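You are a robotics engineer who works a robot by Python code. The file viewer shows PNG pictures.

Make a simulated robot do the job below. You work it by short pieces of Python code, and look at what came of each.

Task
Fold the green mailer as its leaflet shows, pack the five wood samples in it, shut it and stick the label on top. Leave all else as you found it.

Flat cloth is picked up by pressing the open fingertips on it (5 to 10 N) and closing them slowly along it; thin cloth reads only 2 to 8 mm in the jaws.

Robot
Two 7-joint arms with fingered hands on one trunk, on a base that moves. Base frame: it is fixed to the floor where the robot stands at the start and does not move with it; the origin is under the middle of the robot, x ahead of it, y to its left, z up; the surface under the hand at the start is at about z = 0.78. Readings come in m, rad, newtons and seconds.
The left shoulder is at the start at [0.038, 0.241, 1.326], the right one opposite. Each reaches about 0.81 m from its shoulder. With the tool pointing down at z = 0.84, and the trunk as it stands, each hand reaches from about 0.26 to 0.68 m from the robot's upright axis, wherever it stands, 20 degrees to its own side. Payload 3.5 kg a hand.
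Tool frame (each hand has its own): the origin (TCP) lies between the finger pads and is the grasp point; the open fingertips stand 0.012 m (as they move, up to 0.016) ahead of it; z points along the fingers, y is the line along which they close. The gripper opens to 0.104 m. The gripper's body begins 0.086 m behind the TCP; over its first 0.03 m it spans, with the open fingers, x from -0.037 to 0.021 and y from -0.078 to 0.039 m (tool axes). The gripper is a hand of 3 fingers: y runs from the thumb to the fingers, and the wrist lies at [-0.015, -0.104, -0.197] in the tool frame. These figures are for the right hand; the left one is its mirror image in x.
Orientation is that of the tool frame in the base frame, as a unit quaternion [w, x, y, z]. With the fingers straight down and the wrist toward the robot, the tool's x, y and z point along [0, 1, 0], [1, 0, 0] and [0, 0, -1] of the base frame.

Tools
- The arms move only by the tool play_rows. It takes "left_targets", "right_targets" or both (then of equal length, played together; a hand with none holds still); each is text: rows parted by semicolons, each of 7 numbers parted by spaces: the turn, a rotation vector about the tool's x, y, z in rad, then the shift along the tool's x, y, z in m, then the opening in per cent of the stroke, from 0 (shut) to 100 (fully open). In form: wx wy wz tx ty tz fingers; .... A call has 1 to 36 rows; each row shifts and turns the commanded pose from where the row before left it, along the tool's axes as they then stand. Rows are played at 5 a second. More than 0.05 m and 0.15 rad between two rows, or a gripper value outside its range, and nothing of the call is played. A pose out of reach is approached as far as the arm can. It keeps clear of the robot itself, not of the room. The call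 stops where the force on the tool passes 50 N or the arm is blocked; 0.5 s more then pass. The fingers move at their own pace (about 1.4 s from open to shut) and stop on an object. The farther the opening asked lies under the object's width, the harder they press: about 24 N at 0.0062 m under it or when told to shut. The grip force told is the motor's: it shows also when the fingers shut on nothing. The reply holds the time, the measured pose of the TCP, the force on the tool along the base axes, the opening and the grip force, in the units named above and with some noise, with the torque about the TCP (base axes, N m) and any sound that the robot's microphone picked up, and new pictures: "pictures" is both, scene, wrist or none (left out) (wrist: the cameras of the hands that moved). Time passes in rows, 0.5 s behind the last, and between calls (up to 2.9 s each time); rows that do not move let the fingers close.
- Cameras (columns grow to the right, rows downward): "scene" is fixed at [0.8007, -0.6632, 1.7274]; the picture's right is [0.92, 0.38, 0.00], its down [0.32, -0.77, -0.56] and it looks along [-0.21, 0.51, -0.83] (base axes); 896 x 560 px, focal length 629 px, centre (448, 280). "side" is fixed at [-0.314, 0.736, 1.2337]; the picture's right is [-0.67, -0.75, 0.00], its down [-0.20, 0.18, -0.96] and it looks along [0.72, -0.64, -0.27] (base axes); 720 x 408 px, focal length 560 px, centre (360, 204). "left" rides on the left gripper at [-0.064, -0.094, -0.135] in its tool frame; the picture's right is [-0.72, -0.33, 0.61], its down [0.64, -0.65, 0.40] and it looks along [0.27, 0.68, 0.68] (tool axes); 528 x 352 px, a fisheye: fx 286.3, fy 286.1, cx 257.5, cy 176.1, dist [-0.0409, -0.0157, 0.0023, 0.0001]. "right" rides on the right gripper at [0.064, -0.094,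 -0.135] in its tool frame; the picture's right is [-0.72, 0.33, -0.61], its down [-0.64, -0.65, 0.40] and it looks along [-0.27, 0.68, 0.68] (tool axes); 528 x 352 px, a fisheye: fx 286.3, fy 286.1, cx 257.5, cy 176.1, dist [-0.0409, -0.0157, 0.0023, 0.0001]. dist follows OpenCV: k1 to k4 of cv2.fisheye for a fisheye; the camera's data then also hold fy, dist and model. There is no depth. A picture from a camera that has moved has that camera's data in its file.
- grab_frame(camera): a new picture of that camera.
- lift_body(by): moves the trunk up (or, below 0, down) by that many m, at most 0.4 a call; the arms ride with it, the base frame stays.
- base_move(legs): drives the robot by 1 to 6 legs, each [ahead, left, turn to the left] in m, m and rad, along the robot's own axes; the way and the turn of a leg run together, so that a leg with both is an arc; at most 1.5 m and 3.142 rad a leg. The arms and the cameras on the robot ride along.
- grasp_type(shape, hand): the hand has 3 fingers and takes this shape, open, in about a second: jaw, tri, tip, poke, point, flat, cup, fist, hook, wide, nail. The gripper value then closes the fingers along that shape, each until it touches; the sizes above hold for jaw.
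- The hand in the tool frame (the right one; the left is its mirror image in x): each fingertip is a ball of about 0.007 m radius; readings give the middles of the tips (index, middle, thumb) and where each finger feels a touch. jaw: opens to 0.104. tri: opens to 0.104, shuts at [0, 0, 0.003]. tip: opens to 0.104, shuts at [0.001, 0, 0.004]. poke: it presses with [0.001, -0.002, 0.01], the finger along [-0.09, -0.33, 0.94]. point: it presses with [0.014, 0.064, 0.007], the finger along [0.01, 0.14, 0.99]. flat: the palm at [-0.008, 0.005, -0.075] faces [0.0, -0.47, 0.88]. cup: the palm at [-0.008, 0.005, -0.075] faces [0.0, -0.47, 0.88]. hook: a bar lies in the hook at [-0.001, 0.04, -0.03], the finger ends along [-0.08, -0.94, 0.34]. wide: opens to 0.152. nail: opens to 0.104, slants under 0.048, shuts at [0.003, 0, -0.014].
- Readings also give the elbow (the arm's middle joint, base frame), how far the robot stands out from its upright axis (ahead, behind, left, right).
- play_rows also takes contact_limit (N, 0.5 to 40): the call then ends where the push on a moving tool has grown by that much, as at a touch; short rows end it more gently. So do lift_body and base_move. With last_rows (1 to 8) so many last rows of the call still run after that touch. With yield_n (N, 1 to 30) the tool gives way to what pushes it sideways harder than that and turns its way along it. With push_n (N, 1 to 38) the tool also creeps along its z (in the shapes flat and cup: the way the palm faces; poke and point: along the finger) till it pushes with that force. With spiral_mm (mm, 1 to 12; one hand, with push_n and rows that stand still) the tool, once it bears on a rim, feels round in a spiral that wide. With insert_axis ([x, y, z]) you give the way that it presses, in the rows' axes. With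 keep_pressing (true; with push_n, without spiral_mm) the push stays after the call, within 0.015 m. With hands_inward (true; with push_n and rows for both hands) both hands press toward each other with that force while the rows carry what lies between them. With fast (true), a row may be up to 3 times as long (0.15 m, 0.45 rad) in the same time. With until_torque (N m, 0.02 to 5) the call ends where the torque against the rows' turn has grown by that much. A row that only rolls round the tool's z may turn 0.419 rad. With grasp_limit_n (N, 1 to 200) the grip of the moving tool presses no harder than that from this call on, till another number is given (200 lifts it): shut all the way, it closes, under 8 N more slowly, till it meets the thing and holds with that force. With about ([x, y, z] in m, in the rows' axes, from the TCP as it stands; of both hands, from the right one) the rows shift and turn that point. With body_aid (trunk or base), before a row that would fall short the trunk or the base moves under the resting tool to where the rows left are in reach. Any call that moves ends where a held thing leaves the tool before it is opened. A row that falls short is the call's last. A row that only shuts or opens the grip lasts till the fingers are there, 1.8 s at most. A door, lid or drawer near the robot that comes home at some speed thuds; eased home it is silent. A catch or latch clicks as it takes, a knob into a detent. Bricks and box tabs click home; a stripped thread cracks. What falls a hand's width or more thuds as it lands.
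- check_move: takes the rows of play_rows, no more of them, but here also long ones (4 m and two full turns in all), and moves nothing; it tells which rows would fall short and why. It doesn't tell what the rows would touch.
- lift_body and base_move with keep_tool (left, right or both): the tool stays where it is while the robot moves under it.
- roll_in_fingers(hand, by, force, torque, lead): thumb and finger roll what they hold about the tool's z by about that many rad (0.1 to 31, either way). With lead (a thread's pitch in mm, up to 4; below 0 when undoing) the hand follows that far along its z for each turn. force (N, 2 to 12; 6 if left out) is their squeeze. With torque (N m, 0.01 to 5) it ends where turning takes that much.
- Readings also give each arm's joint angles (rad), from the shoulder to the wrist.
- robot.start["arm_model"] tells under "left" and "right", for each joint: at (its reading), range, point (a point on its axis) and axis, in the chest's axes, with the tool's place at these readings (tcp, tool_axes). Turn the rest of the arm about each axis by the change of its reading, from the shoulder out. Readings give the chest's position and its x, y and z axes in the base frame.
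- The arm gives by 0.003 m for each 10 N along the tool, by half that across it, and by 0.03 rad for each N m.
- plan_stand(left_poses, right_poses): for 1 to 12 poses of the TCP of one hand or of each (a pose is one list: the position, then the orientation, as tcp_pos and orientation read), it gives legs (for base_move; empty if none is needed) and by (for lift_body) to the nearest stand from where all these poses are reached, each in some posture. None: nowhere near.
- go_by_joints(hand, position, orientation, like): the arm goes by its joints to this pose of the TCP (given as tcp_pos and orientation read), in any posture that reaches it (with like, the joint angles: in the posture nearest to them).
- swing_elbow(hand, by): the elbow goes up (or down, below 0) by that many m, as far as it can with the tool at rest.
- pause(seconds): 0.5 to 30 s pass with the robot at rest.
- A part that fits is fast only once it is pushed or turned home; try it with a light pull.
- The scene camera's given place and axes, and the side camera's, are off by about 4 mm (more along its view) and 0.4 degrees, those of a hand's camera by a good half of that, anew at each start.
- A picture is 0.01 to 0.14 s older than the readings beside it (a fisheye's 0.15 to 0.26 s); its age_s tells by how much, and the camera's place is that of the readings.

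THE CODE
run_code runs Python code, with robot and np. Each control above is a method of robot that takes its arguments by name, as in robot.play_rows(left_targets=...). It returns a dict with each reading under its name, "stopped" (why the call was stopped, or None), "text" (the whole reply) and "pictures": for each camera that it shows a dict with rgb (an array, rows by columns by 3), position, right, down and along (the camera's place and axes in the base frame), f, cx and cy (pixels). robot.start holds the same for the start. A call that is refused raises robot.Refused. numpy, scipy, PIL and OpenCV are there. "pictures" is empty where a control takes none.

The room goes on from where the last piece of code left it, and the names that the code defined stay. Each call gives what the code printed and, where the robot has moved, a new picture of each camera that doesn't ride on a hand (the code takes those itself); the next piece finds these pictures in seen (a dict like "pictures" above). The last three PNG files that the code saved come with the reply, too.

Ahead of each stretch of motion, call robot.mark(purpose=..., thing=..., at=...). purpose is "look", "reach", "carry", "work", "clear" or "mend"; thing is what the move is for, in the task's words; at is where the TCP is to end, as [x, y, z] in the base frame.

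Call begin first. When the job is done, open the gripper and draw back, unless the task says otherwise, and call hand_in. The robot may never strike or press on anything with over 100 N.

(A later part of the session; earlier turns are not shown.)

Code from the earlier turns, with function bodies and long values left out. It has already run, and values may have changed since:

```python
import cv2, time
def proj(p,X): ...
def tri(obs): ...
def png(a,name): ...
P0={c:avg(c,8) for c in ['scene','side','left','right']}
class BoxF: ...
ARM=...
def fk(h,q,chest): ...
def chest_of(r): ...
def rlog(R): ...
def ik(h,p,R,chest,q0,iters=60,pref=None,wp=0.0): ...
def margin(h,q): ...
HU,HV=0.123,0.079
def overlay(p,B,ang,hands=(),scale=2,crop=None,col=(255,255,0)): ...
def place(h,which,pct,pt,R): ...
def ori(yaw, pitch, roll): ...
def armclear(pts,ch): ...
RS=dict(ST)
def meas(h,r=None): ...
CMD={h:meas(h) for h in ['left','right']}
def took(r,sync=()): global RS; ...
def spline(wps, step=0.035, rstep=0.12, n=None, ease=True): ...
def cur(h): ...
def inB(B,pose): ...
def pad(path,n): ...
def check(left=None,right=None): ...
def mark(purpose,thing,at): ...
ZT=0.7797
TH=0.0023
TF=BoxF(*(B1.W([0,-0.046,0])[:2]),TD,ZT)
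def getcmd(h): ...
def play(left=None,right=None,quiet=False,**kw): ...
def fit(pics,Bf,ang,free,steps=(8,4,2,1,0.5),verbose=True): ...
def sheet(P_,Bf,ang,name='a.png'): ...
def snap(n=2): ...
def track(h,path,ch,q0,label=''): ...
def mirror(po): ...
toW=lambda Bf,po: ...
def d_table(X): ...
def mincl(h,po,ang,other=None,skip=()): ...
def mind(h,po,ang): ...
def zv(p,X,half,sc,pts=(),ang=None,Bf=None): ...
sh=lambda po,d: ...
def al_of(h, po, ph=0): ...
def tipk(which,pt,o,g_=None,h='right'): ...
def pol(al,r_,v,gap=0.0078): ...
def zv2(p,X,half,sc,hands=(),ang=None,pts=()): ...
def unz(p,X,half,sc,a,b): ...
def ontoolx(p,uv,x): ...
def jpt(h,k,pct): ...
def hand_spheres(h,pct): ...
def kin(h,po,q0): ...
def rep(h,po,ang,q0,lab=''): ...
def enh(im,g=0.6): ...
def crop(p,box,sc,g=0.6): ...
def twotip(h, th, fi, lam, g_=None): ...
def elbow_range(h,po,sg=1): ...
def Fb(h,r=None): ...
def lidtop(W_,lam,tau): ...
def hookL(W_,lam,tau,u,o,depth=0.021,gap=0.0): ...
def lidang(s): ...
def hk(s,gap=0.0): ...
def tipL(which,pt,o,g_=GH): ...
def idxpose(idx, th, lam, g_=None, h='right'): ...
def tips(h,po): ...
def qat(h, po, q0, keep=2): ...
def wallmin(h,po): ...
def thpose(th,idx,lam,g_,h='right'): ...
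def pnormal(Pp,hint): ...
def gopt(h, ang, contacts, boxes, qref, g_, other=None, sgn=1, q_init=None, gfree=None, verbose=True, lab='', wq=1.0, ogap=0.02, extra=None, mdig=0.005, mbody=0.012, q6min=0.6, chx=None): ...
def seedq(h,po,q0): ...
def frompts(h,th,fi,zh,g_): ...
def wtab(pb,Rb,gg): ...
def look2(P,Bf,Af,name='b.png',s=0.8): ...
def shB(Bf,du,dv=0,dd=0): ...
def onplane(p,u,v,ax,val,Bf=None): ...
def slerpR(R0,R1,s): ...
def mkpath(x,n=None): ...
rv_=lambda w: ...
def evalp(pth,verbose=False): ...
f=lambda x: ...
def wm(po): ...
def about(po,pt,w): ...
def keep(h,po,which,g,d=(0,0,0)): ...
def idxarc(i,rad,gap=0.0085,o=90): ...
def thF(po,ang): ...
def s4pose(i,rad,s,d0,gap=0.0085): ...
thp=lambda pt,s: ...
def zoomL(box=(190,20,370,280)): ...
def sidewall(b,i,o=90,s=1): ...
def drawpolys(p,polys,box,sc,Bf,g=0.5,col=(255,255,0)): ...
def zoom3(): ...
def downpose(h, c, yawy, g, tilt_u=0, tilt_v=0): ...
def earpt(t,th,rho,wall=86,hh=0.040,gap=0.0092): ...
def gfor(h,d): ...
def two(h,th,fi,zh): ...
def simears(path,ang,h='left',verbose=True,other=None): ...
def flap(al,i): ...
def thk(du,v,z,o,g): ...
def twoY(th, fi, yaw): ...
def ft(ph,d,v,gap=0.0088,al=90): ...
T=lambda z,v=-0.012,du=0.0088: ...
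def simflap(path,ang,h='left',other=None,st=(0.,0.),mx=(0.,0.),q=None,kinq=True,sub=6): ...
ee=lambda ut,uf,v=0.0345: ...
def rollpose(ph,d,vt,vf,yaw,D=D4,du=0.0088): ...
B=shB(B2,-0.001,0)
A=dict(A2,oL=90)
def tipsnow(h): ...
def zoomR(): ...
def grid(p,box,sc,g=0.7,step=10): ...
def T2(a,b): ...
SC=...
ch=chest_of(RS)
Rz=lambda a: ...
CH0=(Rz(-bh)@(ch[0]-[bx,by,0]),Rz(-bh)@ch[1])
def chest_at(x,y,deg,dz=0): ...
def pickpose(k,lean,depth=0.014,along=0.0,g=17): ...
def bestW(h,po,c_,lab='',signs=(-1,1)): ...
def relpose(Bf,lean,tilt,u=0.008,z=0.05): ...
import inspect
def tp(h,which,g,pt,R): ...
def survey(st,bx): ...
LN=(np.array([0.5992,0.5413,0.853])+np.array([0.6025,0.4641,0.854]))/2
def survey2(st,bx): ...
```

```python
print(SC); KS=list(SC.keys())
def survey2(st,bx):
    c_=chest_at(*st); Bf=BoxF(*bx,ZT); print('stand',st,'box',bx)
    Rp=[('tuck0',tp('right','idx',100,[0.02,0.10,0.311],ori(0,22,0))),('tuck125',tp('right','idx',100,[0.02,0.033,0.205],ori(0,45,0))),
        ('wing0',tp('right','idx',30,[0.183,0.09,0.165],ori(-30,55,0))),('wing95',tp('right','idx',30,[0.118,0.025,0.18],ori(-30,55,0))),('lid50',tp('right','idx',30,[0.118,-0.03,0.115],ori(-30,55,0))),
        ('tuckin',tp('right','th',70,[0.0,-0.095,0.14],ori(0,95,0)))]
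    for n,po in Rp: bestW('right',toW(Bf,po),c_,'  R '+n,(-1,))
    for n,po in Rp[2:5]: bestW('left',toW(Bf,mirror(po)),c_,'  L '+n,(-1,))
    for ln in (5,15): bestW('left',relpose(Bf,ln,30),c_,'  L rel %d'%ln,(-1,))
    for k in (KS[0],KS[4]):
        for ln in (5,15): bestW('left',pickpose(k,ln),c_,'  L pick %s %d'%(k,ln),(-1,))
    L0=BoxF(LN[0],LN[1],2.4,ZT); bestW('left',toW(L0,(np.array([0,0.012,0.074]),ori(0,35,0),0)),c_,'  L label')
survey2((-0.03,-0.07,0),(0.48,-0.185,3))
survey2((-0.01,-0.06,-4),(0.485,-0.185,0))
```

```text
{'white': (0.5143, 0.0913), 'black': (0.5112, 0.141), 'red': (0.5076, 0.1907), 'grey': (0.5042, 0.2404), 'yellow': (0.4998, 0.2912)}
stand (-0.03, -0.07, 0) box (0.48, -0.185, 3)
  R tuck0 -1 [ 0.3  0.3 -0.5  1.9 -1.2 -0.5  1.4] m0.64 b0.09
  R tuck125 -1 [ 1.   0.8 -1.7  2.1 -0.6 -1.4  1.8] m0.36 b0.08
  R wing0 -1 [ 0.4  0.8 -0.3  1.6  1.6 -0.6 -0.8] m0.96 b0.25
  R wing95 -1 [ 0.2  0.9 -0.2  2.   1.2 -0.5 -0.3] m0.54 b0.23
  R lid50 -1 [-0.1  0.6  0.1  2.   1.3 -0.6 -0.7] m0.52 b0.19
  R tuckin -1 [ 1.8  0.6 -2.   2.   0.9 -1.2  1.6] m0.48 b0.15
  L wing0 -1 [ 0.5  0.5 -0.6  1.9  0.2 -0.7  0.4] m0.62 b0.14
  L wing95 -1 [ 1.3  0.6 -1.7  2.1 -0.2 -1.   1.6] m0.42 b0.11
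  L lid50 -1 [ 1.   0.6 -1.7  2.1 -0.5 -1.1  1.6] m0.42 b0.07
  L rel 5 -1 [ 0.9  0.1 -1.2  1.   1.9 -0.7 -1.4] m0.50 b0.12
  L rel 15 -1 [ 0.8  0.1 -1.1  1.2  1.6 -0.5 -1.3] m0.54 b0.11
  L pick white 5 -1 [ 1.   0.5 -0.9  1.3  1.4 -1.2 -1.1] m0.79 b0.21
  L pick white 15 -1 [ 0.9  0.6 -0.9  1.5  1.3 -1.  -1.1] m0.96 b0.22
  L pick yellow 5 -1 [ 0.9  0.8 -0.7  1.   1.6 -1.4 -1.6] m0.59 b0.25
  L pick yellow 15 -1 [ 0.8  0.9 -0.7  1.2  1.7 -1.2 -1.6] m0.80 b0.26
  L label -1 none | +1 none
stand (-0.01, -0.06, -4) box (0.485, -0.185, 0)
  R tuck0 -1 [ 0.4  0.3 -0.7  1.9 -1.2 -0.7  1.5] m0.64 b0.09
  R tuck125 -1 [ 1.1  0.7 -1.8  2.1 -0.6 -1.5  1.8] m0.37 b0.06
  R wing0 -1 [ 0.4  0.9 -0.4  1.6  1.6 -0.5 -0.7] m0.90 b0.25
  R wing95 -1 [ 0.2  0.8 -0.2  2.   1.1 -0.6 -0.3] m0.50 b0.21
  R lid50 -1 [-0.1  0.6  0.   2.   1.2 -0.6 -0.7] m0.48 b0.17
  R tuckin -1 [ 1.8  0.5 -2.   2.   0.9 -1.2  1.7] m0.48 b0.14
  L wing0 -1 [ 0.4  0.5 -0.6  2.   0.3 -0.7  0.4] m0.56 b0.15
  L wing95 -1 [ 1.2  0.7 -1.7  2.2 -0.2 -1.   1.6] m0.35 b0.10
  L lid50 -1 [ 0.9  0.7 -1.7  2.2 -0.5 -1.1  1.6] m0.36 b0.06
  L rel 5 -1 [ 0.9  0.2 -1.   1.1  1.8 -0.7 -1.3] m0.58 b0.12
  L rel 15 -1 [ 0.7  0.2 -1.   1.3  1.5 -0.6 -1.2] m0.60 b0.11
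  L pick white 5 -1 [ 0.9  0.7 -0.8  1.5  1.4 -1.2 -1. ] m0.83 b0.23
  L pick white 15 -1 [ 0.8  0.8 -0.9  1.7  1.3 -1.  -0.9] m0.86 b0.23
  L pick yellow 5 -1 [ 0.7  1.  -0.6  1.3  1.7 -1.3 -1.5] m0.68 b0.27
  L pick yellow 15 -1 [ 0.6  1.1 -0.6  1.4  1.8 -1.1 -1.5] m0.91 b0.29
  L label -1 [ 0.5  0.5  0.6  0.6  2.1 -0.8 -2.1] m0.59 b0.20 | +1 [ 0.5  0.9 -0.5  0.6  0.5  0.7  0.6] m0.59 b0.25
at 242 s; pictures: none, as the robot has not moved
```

```python
S1=(-0.015,-0.05,-3.0); BT=BoxF(0.485,-0.18,2.0,ZT)
b0=np.array(RS['robot x, y, heading']); dth=np.radians(S1[2])-b0[2]
def back(Bf):  # where a frame must be now so that the drive brings it to Bf
    o=Rz(-dth)@(Bf.o-[S1[0],S1[1],0])+[b0[0],b0[1],0]; return BoxF(o[0],o[1],Bf.deg-np.degrees(dth),ZT)
B1=back(BT); print(B1.o,B1.deg)
getcmd('left'); getcmd('right'); ch=chest_of(RS)
Lm=meas('left'); print('cmd-meas',(CMD['left'][0]-Lm[0])*1e3, rlog(CMD['left'][1]@Lm[1].T))
L0=inB(B,(Lm[0]-[0,0,0.001],CMD['left'][1],0)); print(L0)
R0=cur('right'); Rb=inB(B,R0); print(Rb)
PARK=(np.array([0.245,-0.03,0.16]),ori(-30,85,0),30)
Rup=toW(B,(np.array([Rb[0][0]+0.01,Rb[0][1]-0.01,0.10]),Rb[1],30))
Rmid=toW(B,(np.array([0.12,-0.045,0.14]),slerpR(Rb[1],B.R.T@B1.R@PARK[1],0.4),30))
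pr=spline([R0,Rup,Rmid,toW(B1,PARK)],step=0.03); n=len(pr); print(n)
def boxat(s): 
    o=B.o+(B1.o-B.o)*s; return BoxF(o[0],o[1],B.deg+(B1.deg-B.deg)*s,ZT)
k0=7; m=9; ss=[0]*k0+[0.5-0.5*np.cos(np.pi*(i+1)/m) for i in range(m)]
pl=[toW(boxat(s),L0) for s in ss]
c0=cur('left'); pl[0]=((c0[0]+pl[0][0])/2,pl[0][1],0)
pr=pad(pr,len(pl))
for s,a,b in zip(ss,pl,pr):
    Bf=boxat(s); print('%.2f'%s,inB(Bf,b)[0].round(3),mincl('right',inB(Bf,b),A,inB(Bf,a)))
track('left',pl,ch,RS['left_joint angles'],'L'); track('right',pr,ch,RS['right_joint angles'],'R')
check(pl,pr)
```

```text
[ 0.4312 -0.3234  0.7797] 10.90146528984748
cmd-meas [ -2.3135   3.5896 -12.7238] [0.011  0.0076 0.0006]
(array([-0.119 , -0.0022,  0.0282]), array([[ 0.0086,  0.9954,  0.0958],
       [ 0.9999, -0.0095,  0.0082],
       [ 0.009 ,  0.0957, -0.9954]]), 0)
(array([0.0442, 0.0004, 0.0073]), array([[-0.66  , -0.7513,  0.0003],
       [-0.7512,  0.6599,  0.0138],
       [-0.0106,  0.0088, -0.9999]]), 30)
12
0.00 [ 0.044 -0.001  0.028] mid3-floor 13 mid3-table 15 th1-iR 29
0.00 [ 0.045 -0.003  0.05 ] th2-bR 33 th2-iR 33 mid1-lid 33
0.00 [ 0.048 -0.005  0.072] th2-iR 33 th2-bR 33 mid1-lid 36
0.00 [ 0.052 -0.008  0.093] th3-bR 34 th3-iR 34 th3-eFR 37
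0.00 [ 0.063 -0.014  0.112] th3-bR 34 th3-iR 34 th3-eFR 37
0.00 [ 0.088 -0.027  0.127] th3-iR 36 th3-bR 36 th3-oR 38
0.00 [ 0.117 -0.043  0.139] mid3-iR 48 mid3-bR 48 th3-oR 48
0.03 [ 0.139 -0.057  0.147] idx3-bR 56 idx3-iR 56 idx3-oR 56
0.12 [ 0.161 -0.069  0.153] idx3-bR 65 idx3-oR 65 idx3-iR 67
0.25 [ 0.182 -0.076  0.157] idx3-bR 78 idx3-oR 78 idx3-iR 82
0.41 [ 0.204 -0.077  0.159] idx3-bR 93 idx3-oR 93 idx3-iR 98
0.59 [ 0.226 -0.074  0.16 ] mid1-wR 102 idx3-bR 110 idx3-oR 110
0.75 [ 0.234 -0.057  0.16 ] mid1-wR 89 idx3-bR 115 idx3-oR 115
0.88 [ 0.24  -0.043  0.16 ] mid1-wR 79 idx3-bR 118 idx3-oR 118
0.97 [ 0.244 -0.033  0.16 ] mid1-wR 73 idx3-bR 121 idx3-oR 121
1.00 [ 0.245 -0.03   0.16 ] mid1-wR 70 idx3-bR 121 idx3-oR 121
L err 0.000 margin 0.40 wall 0.92 body 0.17 elbow z 1.10 q [ 1.3   0.41 -1.7   1.3   1.89 -0.63 -0.92]
R err 0.000 margin 0.39 wall 0.20 body 0.19 elbow z 0.98 q [ 0.44  0.54  0.22  1.81 -2.18  1.6   2.61]
every row is in reach
left fingertips at the last pose, as now bent (base frame): [[0.404, -0.218, 0.805], [0.42, -0.215, 0.807], [0.405, -0.2, 0.807]]
right fingertips at the last pose, as now bent (base frame): [[0.468, -0.544, 0.938], [0.478, -0.558, 0.938], [0.425, -0.59, 0.934]]
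at 242 s; pictures: scene, side
```

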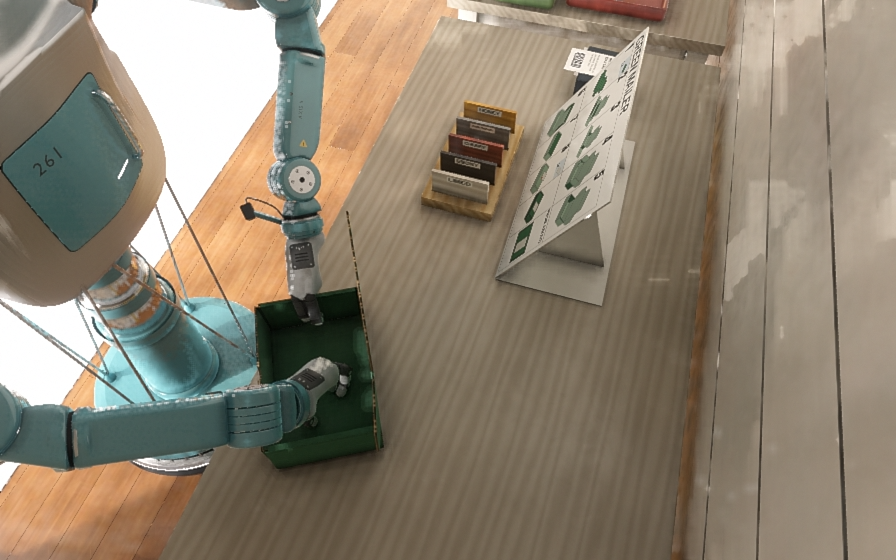

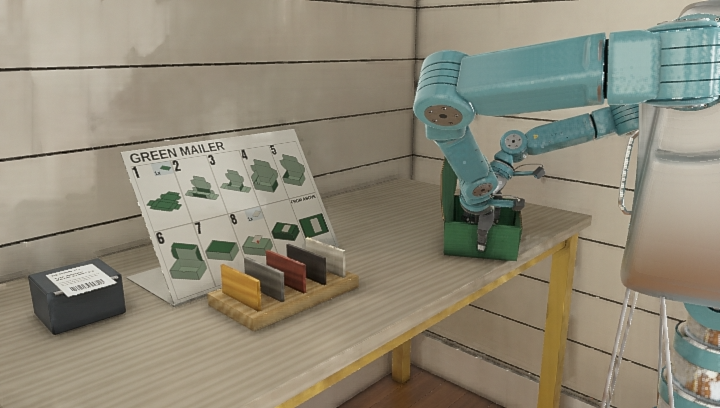

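```python
def trk(h,path,c_,q0,every=1):
    q=np.array(q0,float)
    for i,(p,R,g_) in enumerate(path):
        q,e,pts=ik(h,p,R,c_,q,60)
        if i%every==0 or i==len(path)-1: print('  ',i,q.round(2),'e %.4f m %.2f body %.2f'%(e,margin(h,q).min(),armclear(pts,c_)),pts[3].round(2))
    return q
trk('left',pl,ch,RS['left_joint angles'])
PARK=(np.array([0.245,-0.03,0.16]),ori(-55,75,0),30)
Rmid=toW(B,(np.array([0.12,-0.045,0.14]),slerpR(Rb[1],B.R.T@B1.R@PARK[1],0.4),30))
pr=pad(spline([R0,Rup,Rmid,toW(B1,PARK)],step=0.03),len(pl))
trk('right',pr,ch,RS['right_joint angles'],3)
for s,a,b in list(zip(ss,pl,pr))[::2]:
    Bf=boxat(s); print('%.2f'%s,inB(Bf,b)[0].round(3),mincl('right',inB(Bf,b),A,inB(Bf,a)))
```

```text
0 [ 1.59  0.28 -2.24  1.6   0.54 -0.27  1.1 ] e 0.0002 m 0.33 body 0.17 [0.24 0.06 1.17]
   1 [ 1.61  0.27 -2.24  1.6   0.55 -0.27  1.1 ] e 0.0002 m 0.32 body 0.17 [0.24 0.06 1.17]
   2 [ 1.61  0.27 -2.24  1.6   0.55 -0.27  1.1 ] e 0.0002 m 0.32 body 0.17 [0.24 0.06 1.17]
   3 [ 1.61  0.27 -2.24  1.6   0.55 -0.27  1.1 ] e 0.0002 m 0.32 body 0.17 [0.24 0.06 1.17]
   4 [ 1.61  0.27 -2.24  1.6   0.55 -0.27  1.1 ] e 0.0002 m 0.32 body 0.17 [0.24 0.06 1.17]
   5 [ 1.61  0.27 -2.24  1.6   0.55 -0.27  1.1 ] e 0.0002 m 0.32 body 0.17 [0.24 0.06 1.17]
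   6 [ 1.61  0.27 -2.24  1.6   0.55 -0.27  1.1 ] e 0.0002 m 0.32 body 0.17 [0.24 0.06 1.17]
   7 [ 1.62  0.27 -2.25  1.6   0.56 -0.25  1.1 ] e 0.0002 m 0.31 body 0.17 [0.24 0.06 1.17]
   8 [ 1.64  0.26 -2.29  1.58  0.57 -0.19  1.08] e 0.0000 m 0.28 body 0.18 [0.24 0.06 1.18]
   9 [ 1.68  0.24 -2.35  1.55  0.59 -0.1   1.06] e 0.0001 m 0.22 body 0.18 [0.25 0.06 1.19]
   10 [ 1.71  0.21 -2.42  1.5   0.6   0.01  1.05] e 0.0001 m 0.15 body 0.18 [0.25 0.05 1.2 ]
   11 [ 1.74  0.18 -2.49  1.45  0.6   0.13  1.05] e 0.0001 m 0.08 body 0.18 [0.25 0.04 1.21]
   12 [ 1.75  0.15 -2.54  1.4   0.58  0.24  1.06] e 0.0000 m 0.03 body 0.17 [0.25 0.03 1.21]
   13 [ 1.75  0.14 -2.56  1.35  0.5   0.31  1.11] e 0.0001 m 0.01 body 0.17 [0.25 0.03 1.21]
   14 [ 1.74  0.14 -2.56  1.31  0.44  0.36  1.14] e 0.0001 m 0.01 body 0.17 [0.25 0.03 1.21]
   15 [ 1.74  0.14 -2.56  1.3   0.42  0.37  1.15] e 0.0002 m 0.01 body 0.17 [0.25 0.03 1.2 ]
   0 [ 1.17  0.62 -1.39  1.19 -1.35  0.87  2.11] e 0.0000 m 0.90 body 0.23 [ 0.25 -0.63  1.09]
   3 [ 1.27  0.73 -1.38  1.36 -1.35  0.95  2.23] e 0.0000 m 0.77 body 0.25 [ 0.25 -0.66  1.12]
   6 [ 1.26  0.94 -1.28  1.43 -1.21  0.97  2.16] e 0.0001 m 0.85 body 0.28 [ 0.21 -0.71  1.14]
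   9 [ 1.15  1.16 -1.18  1.49 -1.02  0.92  2.03] e 0.0000 m 0.97 body 0.30 [ 0.16 -0.76  1.15]
   12 [ 1.06  1.27 -1.14  1.52 -0.89  0.88  1.93] e 0.0000 m 0.99 body 0.31 [ 0.13 -0.77  1.16]
   15 [ 1.06  1.27 -1.14  1.52 -0.89  0.88  1.93] e 0.0000 m 0.99 body 0.31 [ 0.13 -0.77  1.16]
0.00 [ 0.044 -0.001  0.028] mid3-floor 12 mid3-table 15 th1-bR 29
0.00 [ 0.048 -0.005  0.071] th2-iR 33 th2-bR 33 th2-eFR 36
0.00 [ 0.062 -0.014  0.111] th3-bR 33 th3-iR 33 th3-eFR 36
0.00 [ 0.116 -0.042  0.139] th3-bR 46 th3-oR 46 th3-iR 49
0.12 [ 0.16  -0.068  0.152] idx3-bR 67 idx3-oR 67 idx3-iR 68
0.41 [ 0.204 -0.077  0.159] idx3-bR 91 idx3-oR 91 idx3-iR 95
0.75 [ 0.234 -0.057  0.16 ] mid1-wR 98 idx3-bR 111 idx3-oR 111
0.97 [ 0.244 -0.033  0.16 ] mid1-wR 80 idx3-bR 117 idx3-oR 117
at 242 s; pictures: none, as the robot has not moved
```

```python
Rup=toW(B,(np.array([Rb[0][0]+0.015,Rb[0][1]-0.012,0.105]),Rb[1],30))
pr=spline([cur('right'),Rup],step=0.03)
c0=cur('left'); Lw=toW(B,L0); pl=[((c0[0]+Lw[0])/2,Lw[1],0),Lw]
mark('clear','green mailer',Rup[0])
r=play(pl,pr)
print(inB(B,meas('left'))[0], RS.get('left_mean force'))
```

```text
t 244.2 stopped: None
  left p [ 0.3858 -0.2463  0.8104] dcmd mm [3.  0.  2.5] drot [-0.003 -0.001 -0.001] F [-2.0, 1.9, 8.2] T [-0.06, -0.02, -0.01] w 0.0121 23.9
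     q [1.616, 0.276, -2.236, 1.607, 0.553, -0.271, 1.098] elbow [0.2443, 0.0625, 1.1736] wall 0.91
  right p [ 0.4731 -0.3996  0.8841] dcmd mm [-0.2  0.5 -0.6] drot [-0.    -0.001  0.   ] F [-0.5, 0.2, 1.0] T [0.01, -0.01, 0.03] w 0.0466 0.1
     q [1.283, 0.752, -1.368, 1.381, -1.349, 0.969, 2.238] elbow [0.2481, -0.6654, 1.1248] wall 0.19
  * left_touch : [[-0.0066, 0.007, 0.0032], [0.0102, 0.0063, 0.0021], [-0.0012, -0.0031, 0.0009]]
     rel [array([-1.8, -3.7, -0.5]), array([-0.8, -5. ,  0.3]), array([-0.1,  4.3,  0.4])]
[-0.1173  0.0003  0.0307] None
at 244 s; pictures: scene, side
```

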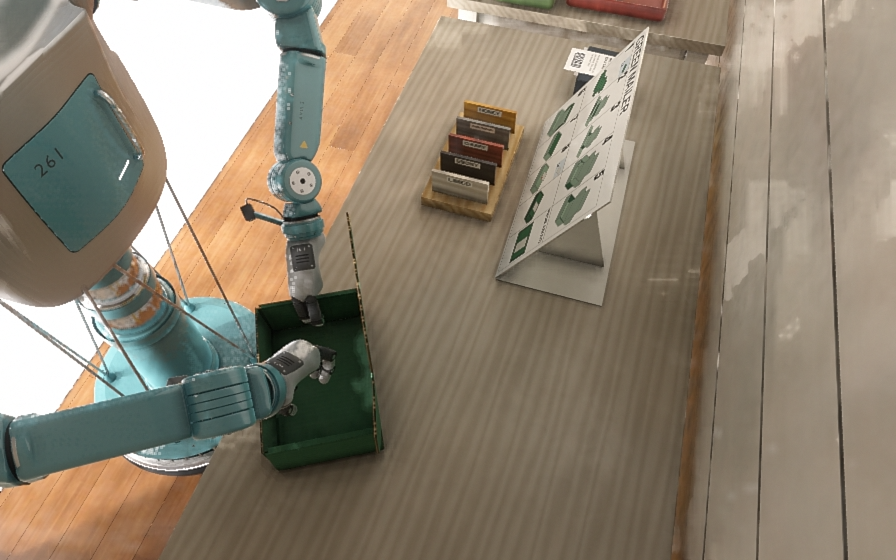

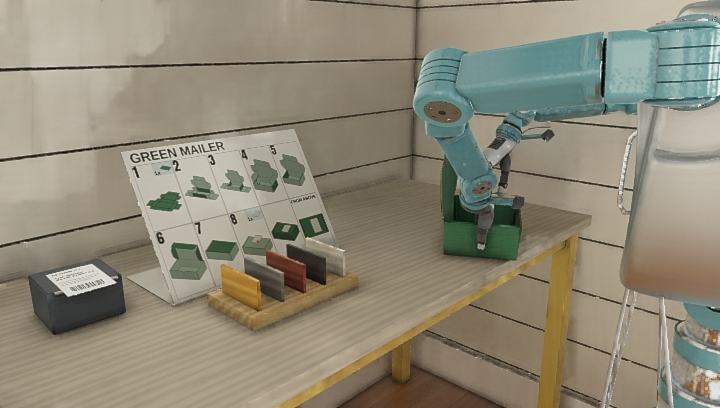

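```python
def leg(to):
    b=np.array(RS['robot x, y, heading']); th=np.radians(to[2])-b[2]; d=(Rz(-b[2])@np.array([to[0]-b[0],to[1]-b[1],0]))[:2]
    V=np.eye(2) if abs(th)<1e-4 else np.array([[np.sin(th)/th,-(1-np.cos(th))/th],[(1-np.cos(th))/th,np.sin(th)/th]])
    a=np.linalg.solve(V,d); return [float(a[0]),float(a[1]),float(th)]
LB=inB(B,meas('left')); print(leg(S1))
mark('carry','green mailer',Rz(dth)@(meas('left')[0]-[b0[0],b0[1],0])+[S1[0],S1[1],0])
r=play([sh(cur('left'),[0.002,0,0.0025])])
r=took(robot.base_move(legs=[leg(S1)])); print(r['text'])
getcmd('left'); getcmd('right'); ch=chest_of(RS)
```

```text
[0.07368032940060848, 0.22072908401070004, -0.15535987755982988]
t 244.7 stopped: None
  left p [ 0.3855 -0.2462  0.8103] dcmd mm [ 0.7  0.1 -0.1] drot [-0.001 -0.    -0.001] F [-2.2, 0.7, 4.6] T [0.0, -0.04, 0.0] w 0.0117 23.7
     q [1.621, 0.271, -2.243, 1.604, 0.562, -0.264, 1.098] elbow [0.2447, 0.0614, 1.1769] wall 0.91
  right p [ 0.4733 -0.3998  0.8838] dcmd mm [ 0.   0.3 -0.9] drot [-0.    -0.001  0.   ] F [-0.1, -0.1, -0.1] T [0.02, -0.01, 0.01] w 0.0466 0.0
     q [1.283, 0.75, -1.368, 1.382, -1.349, 0.969, 2.238] elbow [0.2481, -0.6654, 1.1248] wall 0.19
  * left_touch : [[-0.0065, 0.007, 0.0033], [0.0095, 0.0059, 0.0015], [-0.0009, -0.0031, 0.0005]]
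     rel [array([-1.7, -3.7, -0.4]), array([-1.5, -5.4, -0.3]), array([0.2, 4.3, 0. ])]
clock: 246.7
left_tcp_pos: [0.4528, -0.0987, 0.8115]
left_orientation: [0.046, 0.977, 0.208, 0.015]
left_wrist_force: [-0.9, -0.1, 4.4]
left_torque: [-0.05, 0.05, -0.03]
left_grip_width: 0.0118
left_gripper_force: 23.8
left_shape: wide
left_fingertips: [[-0.0035, 0.011, 0.0024], [0.0111, 0.0125, 0.0014], [-0.0001, -0.007, 0.0001]]
left_touch: [[-0.004, 0.007, 0.0023], [0.0111, 0.0068, 0.0029], [0.0, -0.0024, 0.0011]]
left_joint angles: [1.621, 0.271, -2.244, 1.6, 0.562, -0.262, 1.096]
left_elbow: [0.3599, 0.2272, 1.1773]
right_tcp_pos: [0.5157, -0.2643, 0.8836]
right_orientation: [0.006, 0.145, 0.989, 0.004]
right_wrist_force: [0.0, -0.6, 0.2]
right_torque: [0.0, 0.01, 0.02]
right_grip_width: 0.0466
right_gripper_force: 0.1
right_shape: wide
right_fingertips: [[0.0058, 0.0296, 0.0041], [-0.0113, 0.0304, 0.0042], [0.0014, -0.0308, 0.0034]]
right_joint angles: [1.285, 0.752, -1.368, 1.384, -1.351, 0.967, 2.239]
right_elbow: [0.2515, -0.4943, 1.1238]
trunk travel left (down, up): [-0.31, 0.444]
robot x, y, heading: [-0.0121, -0.0578, -0.055]
stands out: [0.582, 0.24, 0.372, 0.495]
chest position: [0.03, -0.0541, 1.216]
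chest axes: [[0.9915, -0.0523, -0.1191], [0.0526, 0.9986, -0.0004], [0.119, -0.0059, 0.9929]]
at 247 s; pictures: scene, side
```

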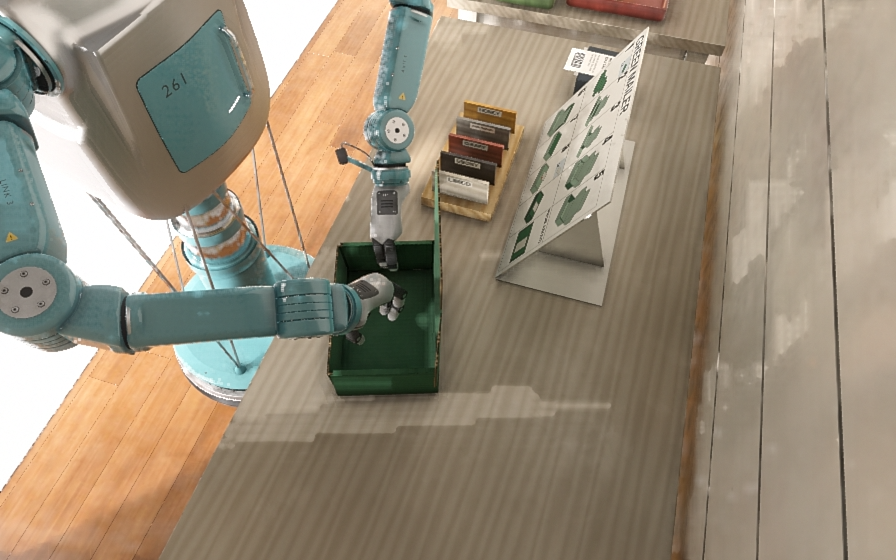

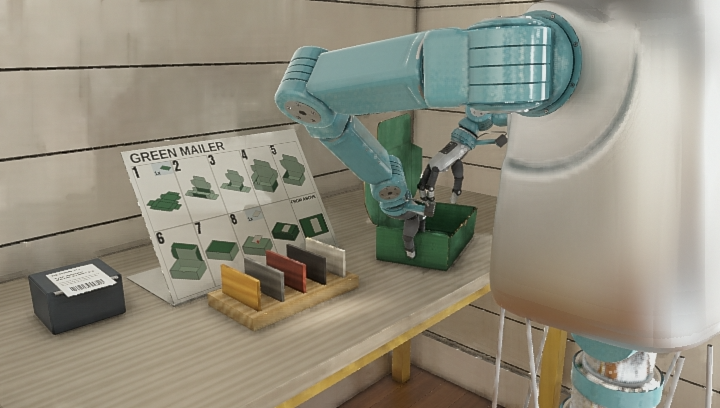

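```python
pL,RL=meas('left'); RB_=RL@LB[1].T; dg=np.degrees(np.arctan2(RB_[1,1],RB_[0,1])); o=pL-BoxF(0,0,dg,0).R@LB[0]; B=BoxF(o[0],o[1],dg,ZT); print(B.o,B.deg)
P=snap()
B2,A2=fit(list(P.values()),B,A,['x','y','yaw','B','lid','tuck','wL','wR'],(4,2,1,0.5))[:2]
print(B2.o,B2.deg,A2)
sheet(P,B2,A2)
```

```text
[ 0.5014 -0.2055  0.7797] 24.62753703078331
fit [ 0.5061 -0.2099] 23.83 shift mm 6.0 2.5 {'B': 87.5, 'wR': 6.0, 'F': 84, 'eFR': 92, 'eBR': 91, 'oR': 90, 'iR': 180, 'lid': 1.2, 'tuck': 0.5, 'wL': 0.5, 'eBL': 90, 'eFL': 90, 'oL': 90, 'iL': 180} cost 3528
[ 0.5061 -0.2099  0.7797] 23.827537030783308 {'B': 87.5, 'wR': 6.0, 'F': 84, 'eFR': 92, 'eBR': 91, 'oR': 90, 'iR': 180, 'lid': 1.25, 'tuck': 0.5, 'wL': 0.5, 'eBL': 90, 'eFL': 90, 'oL': 90, 'iL': 180}
at 247 s; pictures: a.png
```

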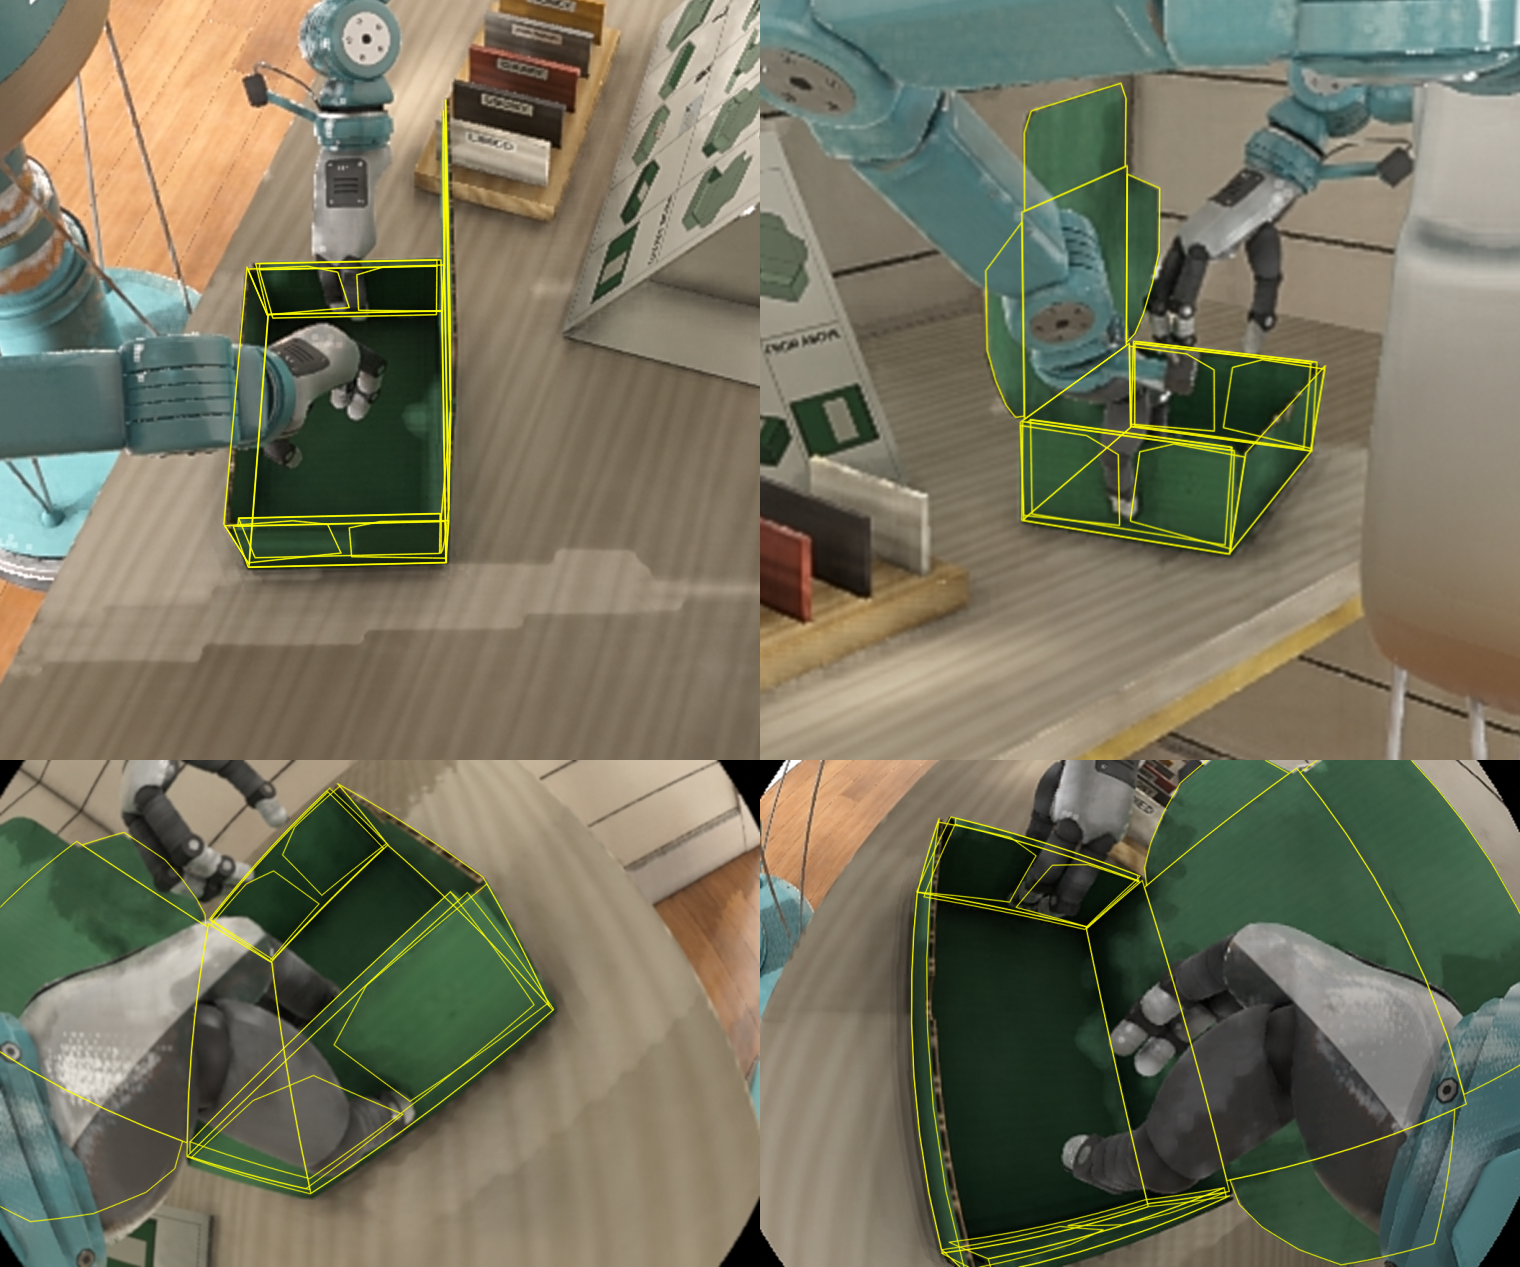

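```python
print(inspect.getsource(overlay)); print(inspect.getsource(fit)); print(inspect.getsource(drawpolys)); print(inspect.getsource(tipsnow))
def dots(p,X,half,sc,r=None,c=None):
    X=np.array(X); c=proj(p,X.mean(0)) if c is None else c; u,v=np.round(c).astype(int); H,W=p['rgb'].shape[:2]; u=int(np.clip(u,half,W-half)); v=int(np.clip(v,half,H-half))
    im=enh(cv2.resize(np.ascontiguousarray(p['rgb'][v-half:v+half,u-half:u+half]).astype(np.uint8),None,fx=sc,fy=sc,interpolation=cv2.INTER_CUBIC),0.7).copy()
    for x in X:
        q=(proj(p,x)-[u-half,v-half]+0.5)*sc; rr=p['f']*0.007/np.linalg.norm(x-p['position'])*sc
        cv2.circle(im,tuple(np.round(q).astype(int)),int(rr),(255,0,0),1,cv2.LINE_AA)
    return im
TL=np.array([meas('left')[0]+meas('left')[1]@t for t in RS['left_fingertips']]); TR=np.array([meas('right')[0]+meas('right')[1]@t for t in RS['right_fingertips']])
png(np.concatenate([np.concatenate([dots(P[c],T,40,9) for T in (TL,TR)],1) for c in ('scene','side')],0),'a.png')
for cs in (['left'],['right'],['scene'],['side']):
    fit([P[c] for c in cs],B2,A2,['x','y','yaw'],(4,2,1,0.5))
```

```text
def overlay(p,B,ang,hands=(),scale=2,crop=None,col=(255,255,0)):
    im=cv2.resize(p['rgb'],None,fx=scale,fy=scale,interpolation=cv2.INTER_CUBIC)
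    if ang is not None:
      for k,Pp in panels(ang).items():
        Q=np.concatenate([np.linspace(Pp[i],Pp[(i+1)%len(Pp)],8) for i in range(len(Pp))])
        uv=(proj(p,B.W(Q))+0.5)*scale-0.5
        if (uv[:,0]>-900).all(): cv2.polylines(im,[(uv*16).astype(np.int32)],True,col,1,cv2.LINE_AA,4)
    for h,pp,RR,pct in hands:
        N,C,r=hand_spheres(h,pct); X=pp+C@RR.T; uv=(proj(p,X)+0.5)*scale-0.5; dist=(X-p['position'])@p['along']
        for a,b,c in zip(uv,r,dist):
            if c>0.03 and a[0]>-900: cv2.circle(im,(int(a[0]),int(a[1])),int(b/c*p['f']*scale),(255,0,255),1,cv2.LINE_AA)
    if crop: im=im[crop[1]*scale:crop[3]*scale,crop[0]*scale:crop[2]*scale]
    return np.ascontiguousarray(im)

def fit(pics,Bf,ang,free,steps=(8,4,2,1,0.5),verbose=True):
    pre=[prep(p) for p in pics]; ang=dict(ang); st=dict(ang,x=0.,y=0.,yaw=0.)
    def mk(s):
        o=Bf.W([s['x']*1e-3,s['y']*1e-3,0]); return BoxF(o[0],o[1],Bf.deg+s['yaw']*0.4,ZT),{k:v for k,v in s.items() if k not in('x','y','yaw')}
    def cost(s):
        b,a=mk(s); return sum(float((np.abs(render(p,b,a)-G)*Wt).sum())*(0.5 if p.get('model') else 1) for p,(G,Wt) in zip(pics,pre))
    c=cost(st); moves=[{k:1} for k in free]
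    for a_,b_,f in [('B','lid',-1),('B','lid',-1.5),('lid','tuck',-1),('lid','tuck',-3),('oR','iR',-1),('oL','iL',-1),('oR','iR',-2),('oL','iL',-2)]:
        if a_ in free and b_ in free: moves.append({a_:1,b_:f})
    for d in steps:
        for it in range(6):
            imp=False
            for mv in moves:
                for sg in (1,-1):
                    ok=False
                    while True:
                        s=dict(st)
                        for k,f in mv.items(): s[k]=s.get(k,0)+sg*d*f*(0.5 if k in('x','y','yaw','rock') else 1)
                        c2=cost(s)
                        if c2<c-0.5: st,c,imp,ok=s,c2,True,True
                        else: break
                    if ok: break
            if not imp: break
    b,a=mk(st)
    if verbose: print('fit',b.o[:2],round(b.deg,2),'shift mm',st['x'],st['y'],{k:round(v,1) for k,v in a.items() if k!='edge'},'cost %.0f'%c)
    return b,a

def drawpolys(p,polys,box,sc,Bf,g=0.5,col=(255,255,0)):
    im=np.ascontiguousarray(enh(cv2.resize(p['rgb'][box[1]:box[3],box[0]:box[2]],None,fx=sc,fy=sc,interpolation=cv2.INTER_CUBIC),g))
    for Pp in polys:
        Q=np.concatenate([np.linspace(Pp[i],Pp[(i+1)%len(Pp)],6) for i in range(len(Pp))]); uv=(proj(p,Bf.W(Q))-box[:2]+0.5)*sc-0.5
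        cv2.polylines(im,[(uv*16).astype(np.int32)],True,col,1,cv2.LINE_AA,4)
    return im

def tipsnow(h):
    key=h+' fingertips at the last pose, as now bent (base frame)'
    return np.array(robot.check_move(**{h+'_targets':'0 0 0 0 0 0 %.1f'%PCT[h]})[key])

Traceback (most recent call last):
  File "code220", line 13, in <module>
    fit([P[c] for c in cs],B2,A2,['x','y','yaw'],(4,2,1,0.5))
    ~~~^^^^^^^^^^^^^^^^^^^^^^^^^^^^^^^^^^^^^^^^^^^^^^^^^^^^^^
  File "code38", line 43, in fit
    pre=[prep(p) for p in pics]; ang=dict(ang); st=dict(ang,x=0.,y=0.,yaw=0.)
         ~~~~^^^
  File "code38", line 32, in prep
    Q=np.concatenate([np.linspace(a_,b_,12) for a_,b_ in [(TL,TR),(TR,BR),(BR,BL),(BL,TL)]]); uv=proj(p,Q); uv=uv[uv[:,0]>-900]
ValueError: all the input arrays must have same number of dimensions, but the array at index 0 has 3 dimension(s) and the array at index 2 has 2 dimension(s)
at 247 s; pictures: a.png
```

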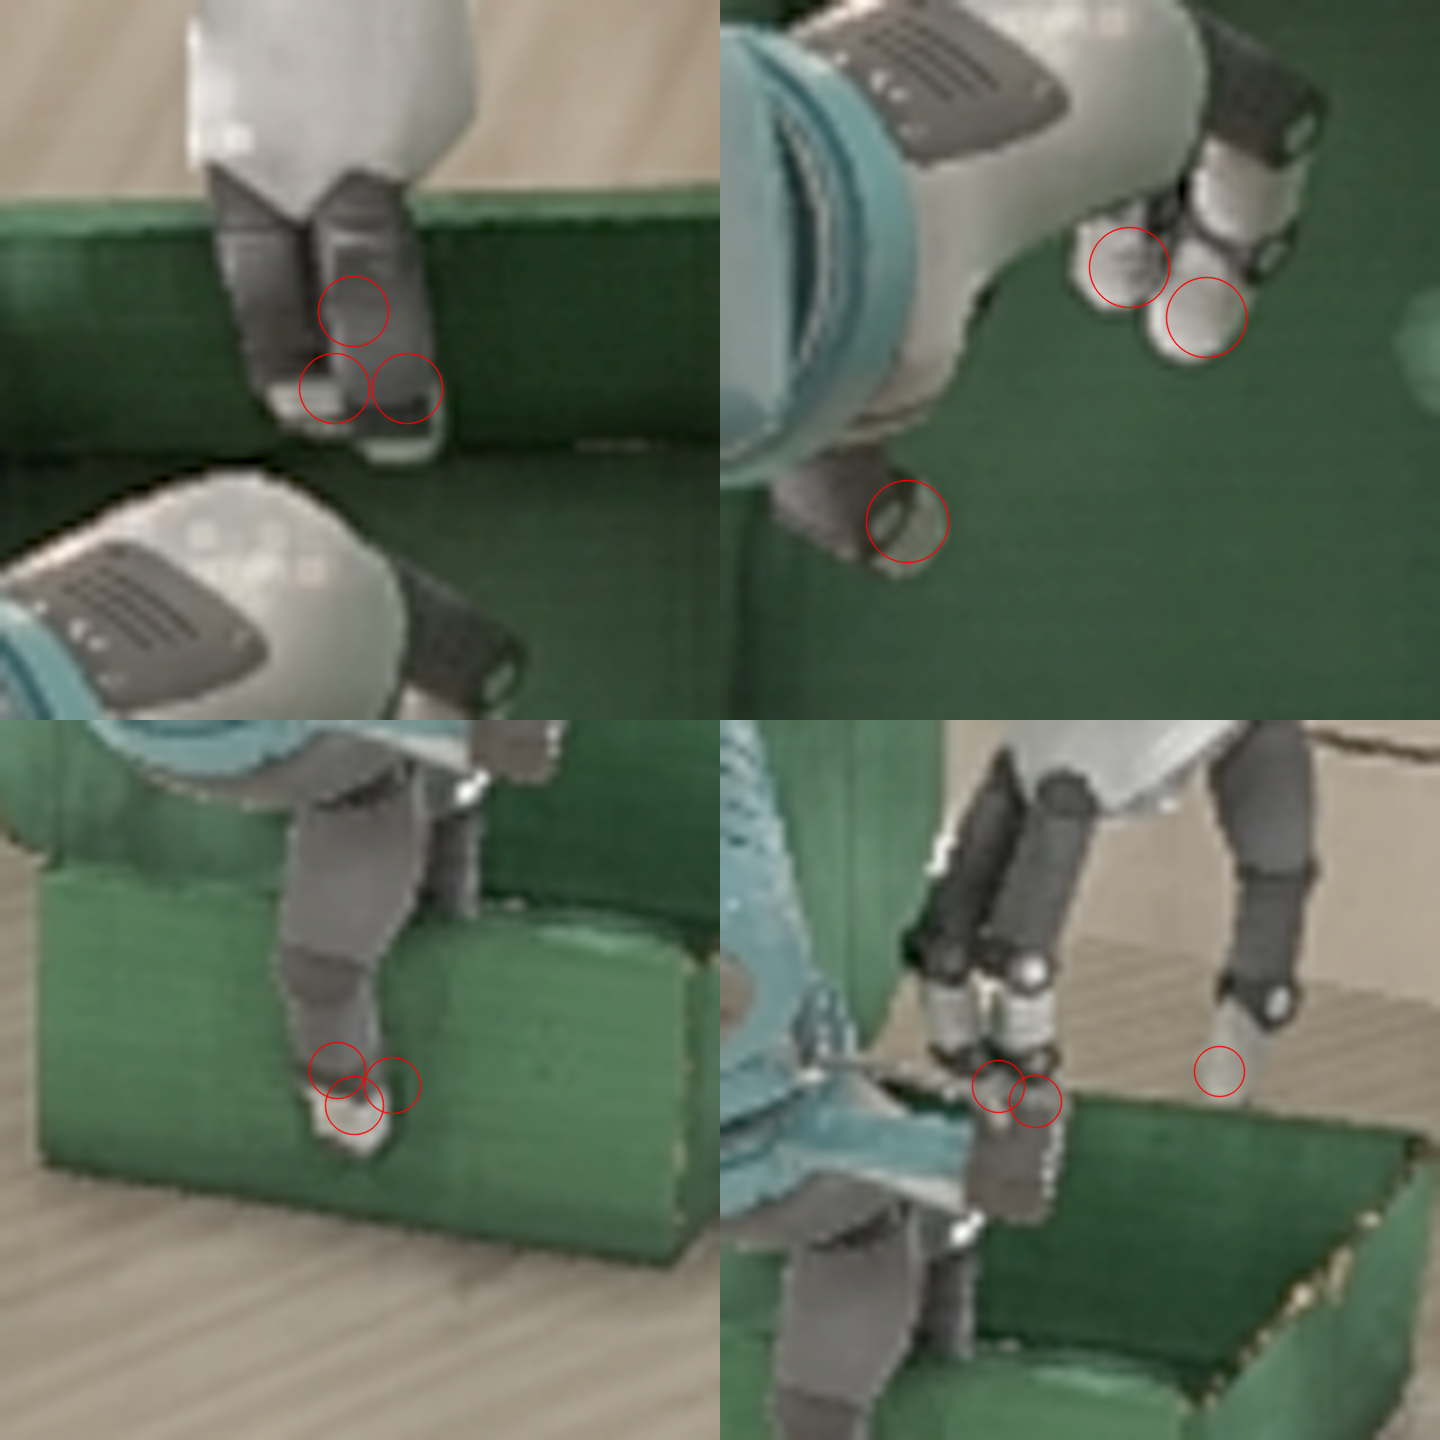

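```python
TL,_=tri([(P0['side'],121.5,152),(P0['scene'],648,27)]); TR,_=tri([(P0['side'],294.5,129),(P0['scene'],609,204),(P0['left'],246,76)]); print(TL,TR)
import types,dis
def gl(co):
    s={i.argval for i in dis.get_instructions(co) if i.opname=='LOAD_GLOBAL'}
    for c in co.co_consts:
        if isinstance(c,types.CodeType): s|=gl(c)
    return s
used={}
for n_,f_ in list(globals().items()):
    if isinstance(f_,types.FunctionType) and f_.__code__.co_filename.startswith('code'):
        for g_ in gl(f_.__code__):
            if g_ in globals() and not callable(globals()[g_]) and not isinstance(globals()[g_],types.ModuleType): used.setdefault(g_,[]).append(n_)
print({k:v[:3] for k,v in used.items()})
for cs in (['left'],['right'],['scene'],['side']):
    fit([P[c] for c in cs],B2,A2,['x','y','yaw'],(4,2,1,0.5))
```

```text
[0.7463 0.3832 1.0504] [ 0.7867 -0.0377  1.048 ]
{'robot': ['avg', 'check', 'play'], 'B': ['feat', 'sols', 'audit'], 'ARM': ['fk', 'ik', 'margin'], 'pl': ['onx'], 'Sc': ['onx'], 'Rl': ['onx'], 'CH0': ['chest_at'], 'HV': ['panels', 'onback', 'backpose'], 'TH': ['panels', 'clear', 'sdist'], 'HU': ['panels', 'sidepts', 'optside'], 'TD': ['wall_d'], 'RS': ['meas', 'tipW', 'getcmd'], 'ST': ['show'], 'CMD': ['show', 'took', 'rows'], 'LOG': ['took'], 'PCT': ['cur', 'play', 'getcmd'], 'DIM0': ['unpack', 'res'], 'CAL': ['unpack', 'cam'], 'ties': ['res'], 'OB': ['res'], 'IM': ['res'], 'B0': ['blend'], 'B1': ['blend', 'boxat'], 'ZT': ['blend', 'fitflat', 'fit'], 'D': ['fitflat'], 'tR': ['fR'], 'RhR': ['fR'], 'RhL': ['fL'], 'tL': ['fL'], 'SHAPE': ['jpt', 'wid'], 'J_': ['jpt'], 'JOFF': ['jpt'], 'EDGE': ['rocked', 'audit', 'optback'], 'BR': ['prep'], 'BL': ['prep'], 'TR': ['prep'], 'TL': ['prep'], 'g': ['mkp', 'cst', 'optback'], 'th': ['mkp', 'cst'], 'prev': ['cst'],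 'Pall': ['cst', 'optback'], 'P6': ['s_', 'd_'], 'b0': ['back'], 'S1': ['back'], 'dth': ['back'], 'Rp': ['pp_'], 'Bold': ['bl'], 'gF': ['fpose'], 'ch': ['jpath', 'gaps', 'seed'], 'TF': ['edge_v'], 'G0': ['tipk', 'twotip', 'idxpose'], 'pm': ['ontoolx'], 'Rm': ['ontoolx'], 'oth': ['rep'], 'GH': ['hookL'], 'A': ['lidang', 'evalp', 'idxarc'], 'RE': ['mkpath'], 'W5': ['mkpath'], 'W1': ['mkpath'], 'cR': ['mkpath', 'thp'], 'W2': ['mkpath'], 'qR0': ['evalp'], 'cL': ['s4pose'], 'LE': ['s4pose'], 'g_': ['s4pose'], 'Ra': ['thp'], 'z88': ['ee'], 'Ps': ['T2'], 'Pd': ['T2'], 'STOP': ['pickpose'], 'SC': ['pickpose'], 'SX': ['pickpose'], 'SY': ['pickpose'], 'UP': ['pickpose'], 'KS': ['survey2'], 'LN': ['survey2']}
fit [ 0.5065 -0.2065] 24.33 shift mm -3.0 1.75 {'B': 87.5, 'wR': 6.0, 'F': 84, 'eFR': 92, 'eBR': 91, 'oR': 90, 'iR': 180, 'lid': 1.2, 'tuck': 0.5, 'wL': 0.5, 'eBL': 90, 'eFL': 90, 'oL': 90, 'iL': 180} cost 440
fit [ 0.508  -0.2129] 24.23 shift mm 3.5 0.5 {'B': 87.5, 'wR': 6.0, 'F': 84, 'eFR': 92, 'eBR': 91, 'oR': 90, 'iR': 180, 'lid': 1.2, 'tuck': 0.5, 'wL': 0.5, 'eBL': 90, 'eFL': 90, 'oL': 90, 'iL': 180} cost 1131
fit [ 0.5062 -0.2101] 23.83 shift mm 0.25 0.0 {'B': 87.5, 'wR': 6.0, 'F': 84, 'eFR': 92, 'eBR': 91, 'oR': 90, 'iR': 180, 'lid': 1.2, 'tuck': 0.5, 'wL': 0.5, 'eBL': 90, 'eFL': 90, 'oL': 90, 'iL': 180} cost 798
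fit [ 0.5055 -0.2085] 24.63 shift mm -1.5 0.0 {'B': 87.5, 'wR': 6.0, 'F': 84, 'eFR': 92, 'eBR': 91, 'oR': 90, 'iR': 180, 'lid': 1.2, 'tuck': 0.5, 'wL': 0.5, 'eBL': 90, 'eFL': 90, 'oL': 90, 'iL': 180} cost 221
at 247 s; pictures: none, as the robot has not moved
```

```python
B=BoxF(0.506,-0.2093,24.2,ZT); A=A2
BT=BoxF(0.487,-0.187,2.0,ZT); Bs=B
def boxat(s):
    o=Bs.o+(BT.o-Bs.o)*s; return BoxF(o[0],o[1],Bs.deg+(BT.deg-Bs.deg)*s,ZT)
LB=inB(B,cur('left')); print(LB[0])
m=9; ss=[0.5-0.5*np.cos(np.pi*(i+1)/m) for i in range(m)]
pl=[toW(boxat(s),LB) for s in ss]
q=np.array(RS['left_joint angles']); p_,R_=cur('left')[:2]
for i in range(9):
    pp,RR,pts,axs=fk('left',q,ch); nv=np.linalg.svd(np.r_[np.cross(axs,pp-pts).T,axs.T])[2][-1]; nv*=np.sign(nv[2])
    q,e,pts=ik('left',p_,R_,ch,q+0.25*nv,30)
    qq=q.copy(); mn=9
    for a in pl: qq,e,pt2=ik('left',a[0],a[1],ch,qq,40); mn=min(mn,-qq[5])
    print(q.round(2),pts[3].round(3),'body %.2f'%armclear(pts,ch),'->',qq.round(2),'min %.2f body %.2f'%(mn,armclear(pt2,ch)))
```

```text
[-0.1238 -0.0038  0.0317]
[ 1.57  0.31 -2.17  1.61  0.69 -0.3   0.91] [0.356 0.238 1.163] body 0.17 -> [ 1.75  0.14 -2.56  1.32  0.43  0.36  1.14] min -0.36 body 0.17
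[ 1.51  0.35 -2.07  1.61  0.79 -0.36  0.73] [0.351 0.248 1.147] body 0.17 -> [ 1.75  0.14 -2.56  1.32  0.43  0.36  1.14] min -0.36 body 0.17
[ 1.42  0.38 -1.95  1.61  0.86 -0.43  0.56] [0.343 0.258 1.127] body 0.17 -> [ 1.75  0.14 -2.56  1.32  0.43  0.36  1.14] min -0.36 body 0.17
[ 1.32  0.41 -1.81  1.61  0.9  -0.51  0.41] [0.333 0.266 1.104] body 0.17 -> [ 1.35  0.41 -1.77  1.32  1.94 -0.58 -0.91] min 0.32 body 0.20
[ 1.21  0.43 -1.65  1.61  0.91 -0.59  0.28] [0.32  0.271 1.079] body 0.17 -> [ 1.27  0.42 -1.64  1.32  1.82 -0.65 -0.87] min 0.48 body 0.20
[ 1.09  0.43 -1.49  1.61  0.9  -0.68  0.16] [0.305 0.272 1.054] body 0.16 -> [ 1.18  0.42 -1.49  1.32  1.69 -0.74 -0.85] min 0.61 body 0.19
[ 0.97  0.41 -1.33  1.61  0.88 -0.78  0.05] [0.289 0.268 1.03 ] body 0.15 -> [ 1.09  0.41 -1.34  1.32  1.57 -0.83 -0.84] min 0.73 body 0.18
[ 0.86  0.38 -1.17  1.61  0.84 -0.87 -0.06] [0.27  0.26  1.006] body 0.14 -> [ 0.99  0.38 -1.17  1.32  1.45 -0.93 -0.85] min 0.84 body 0.17
[ 0.75  0.32 -1.01  1.61  0.8  -0.96 -0.17] [0.251 0.247 0.985] body 0.13 -> [ 0.9   0.34 -1.01  1.32  1.34 -1.03 -0.87] min 0.95 body 0.16
at 247 s; pictures: none, as the robot has not moved
```

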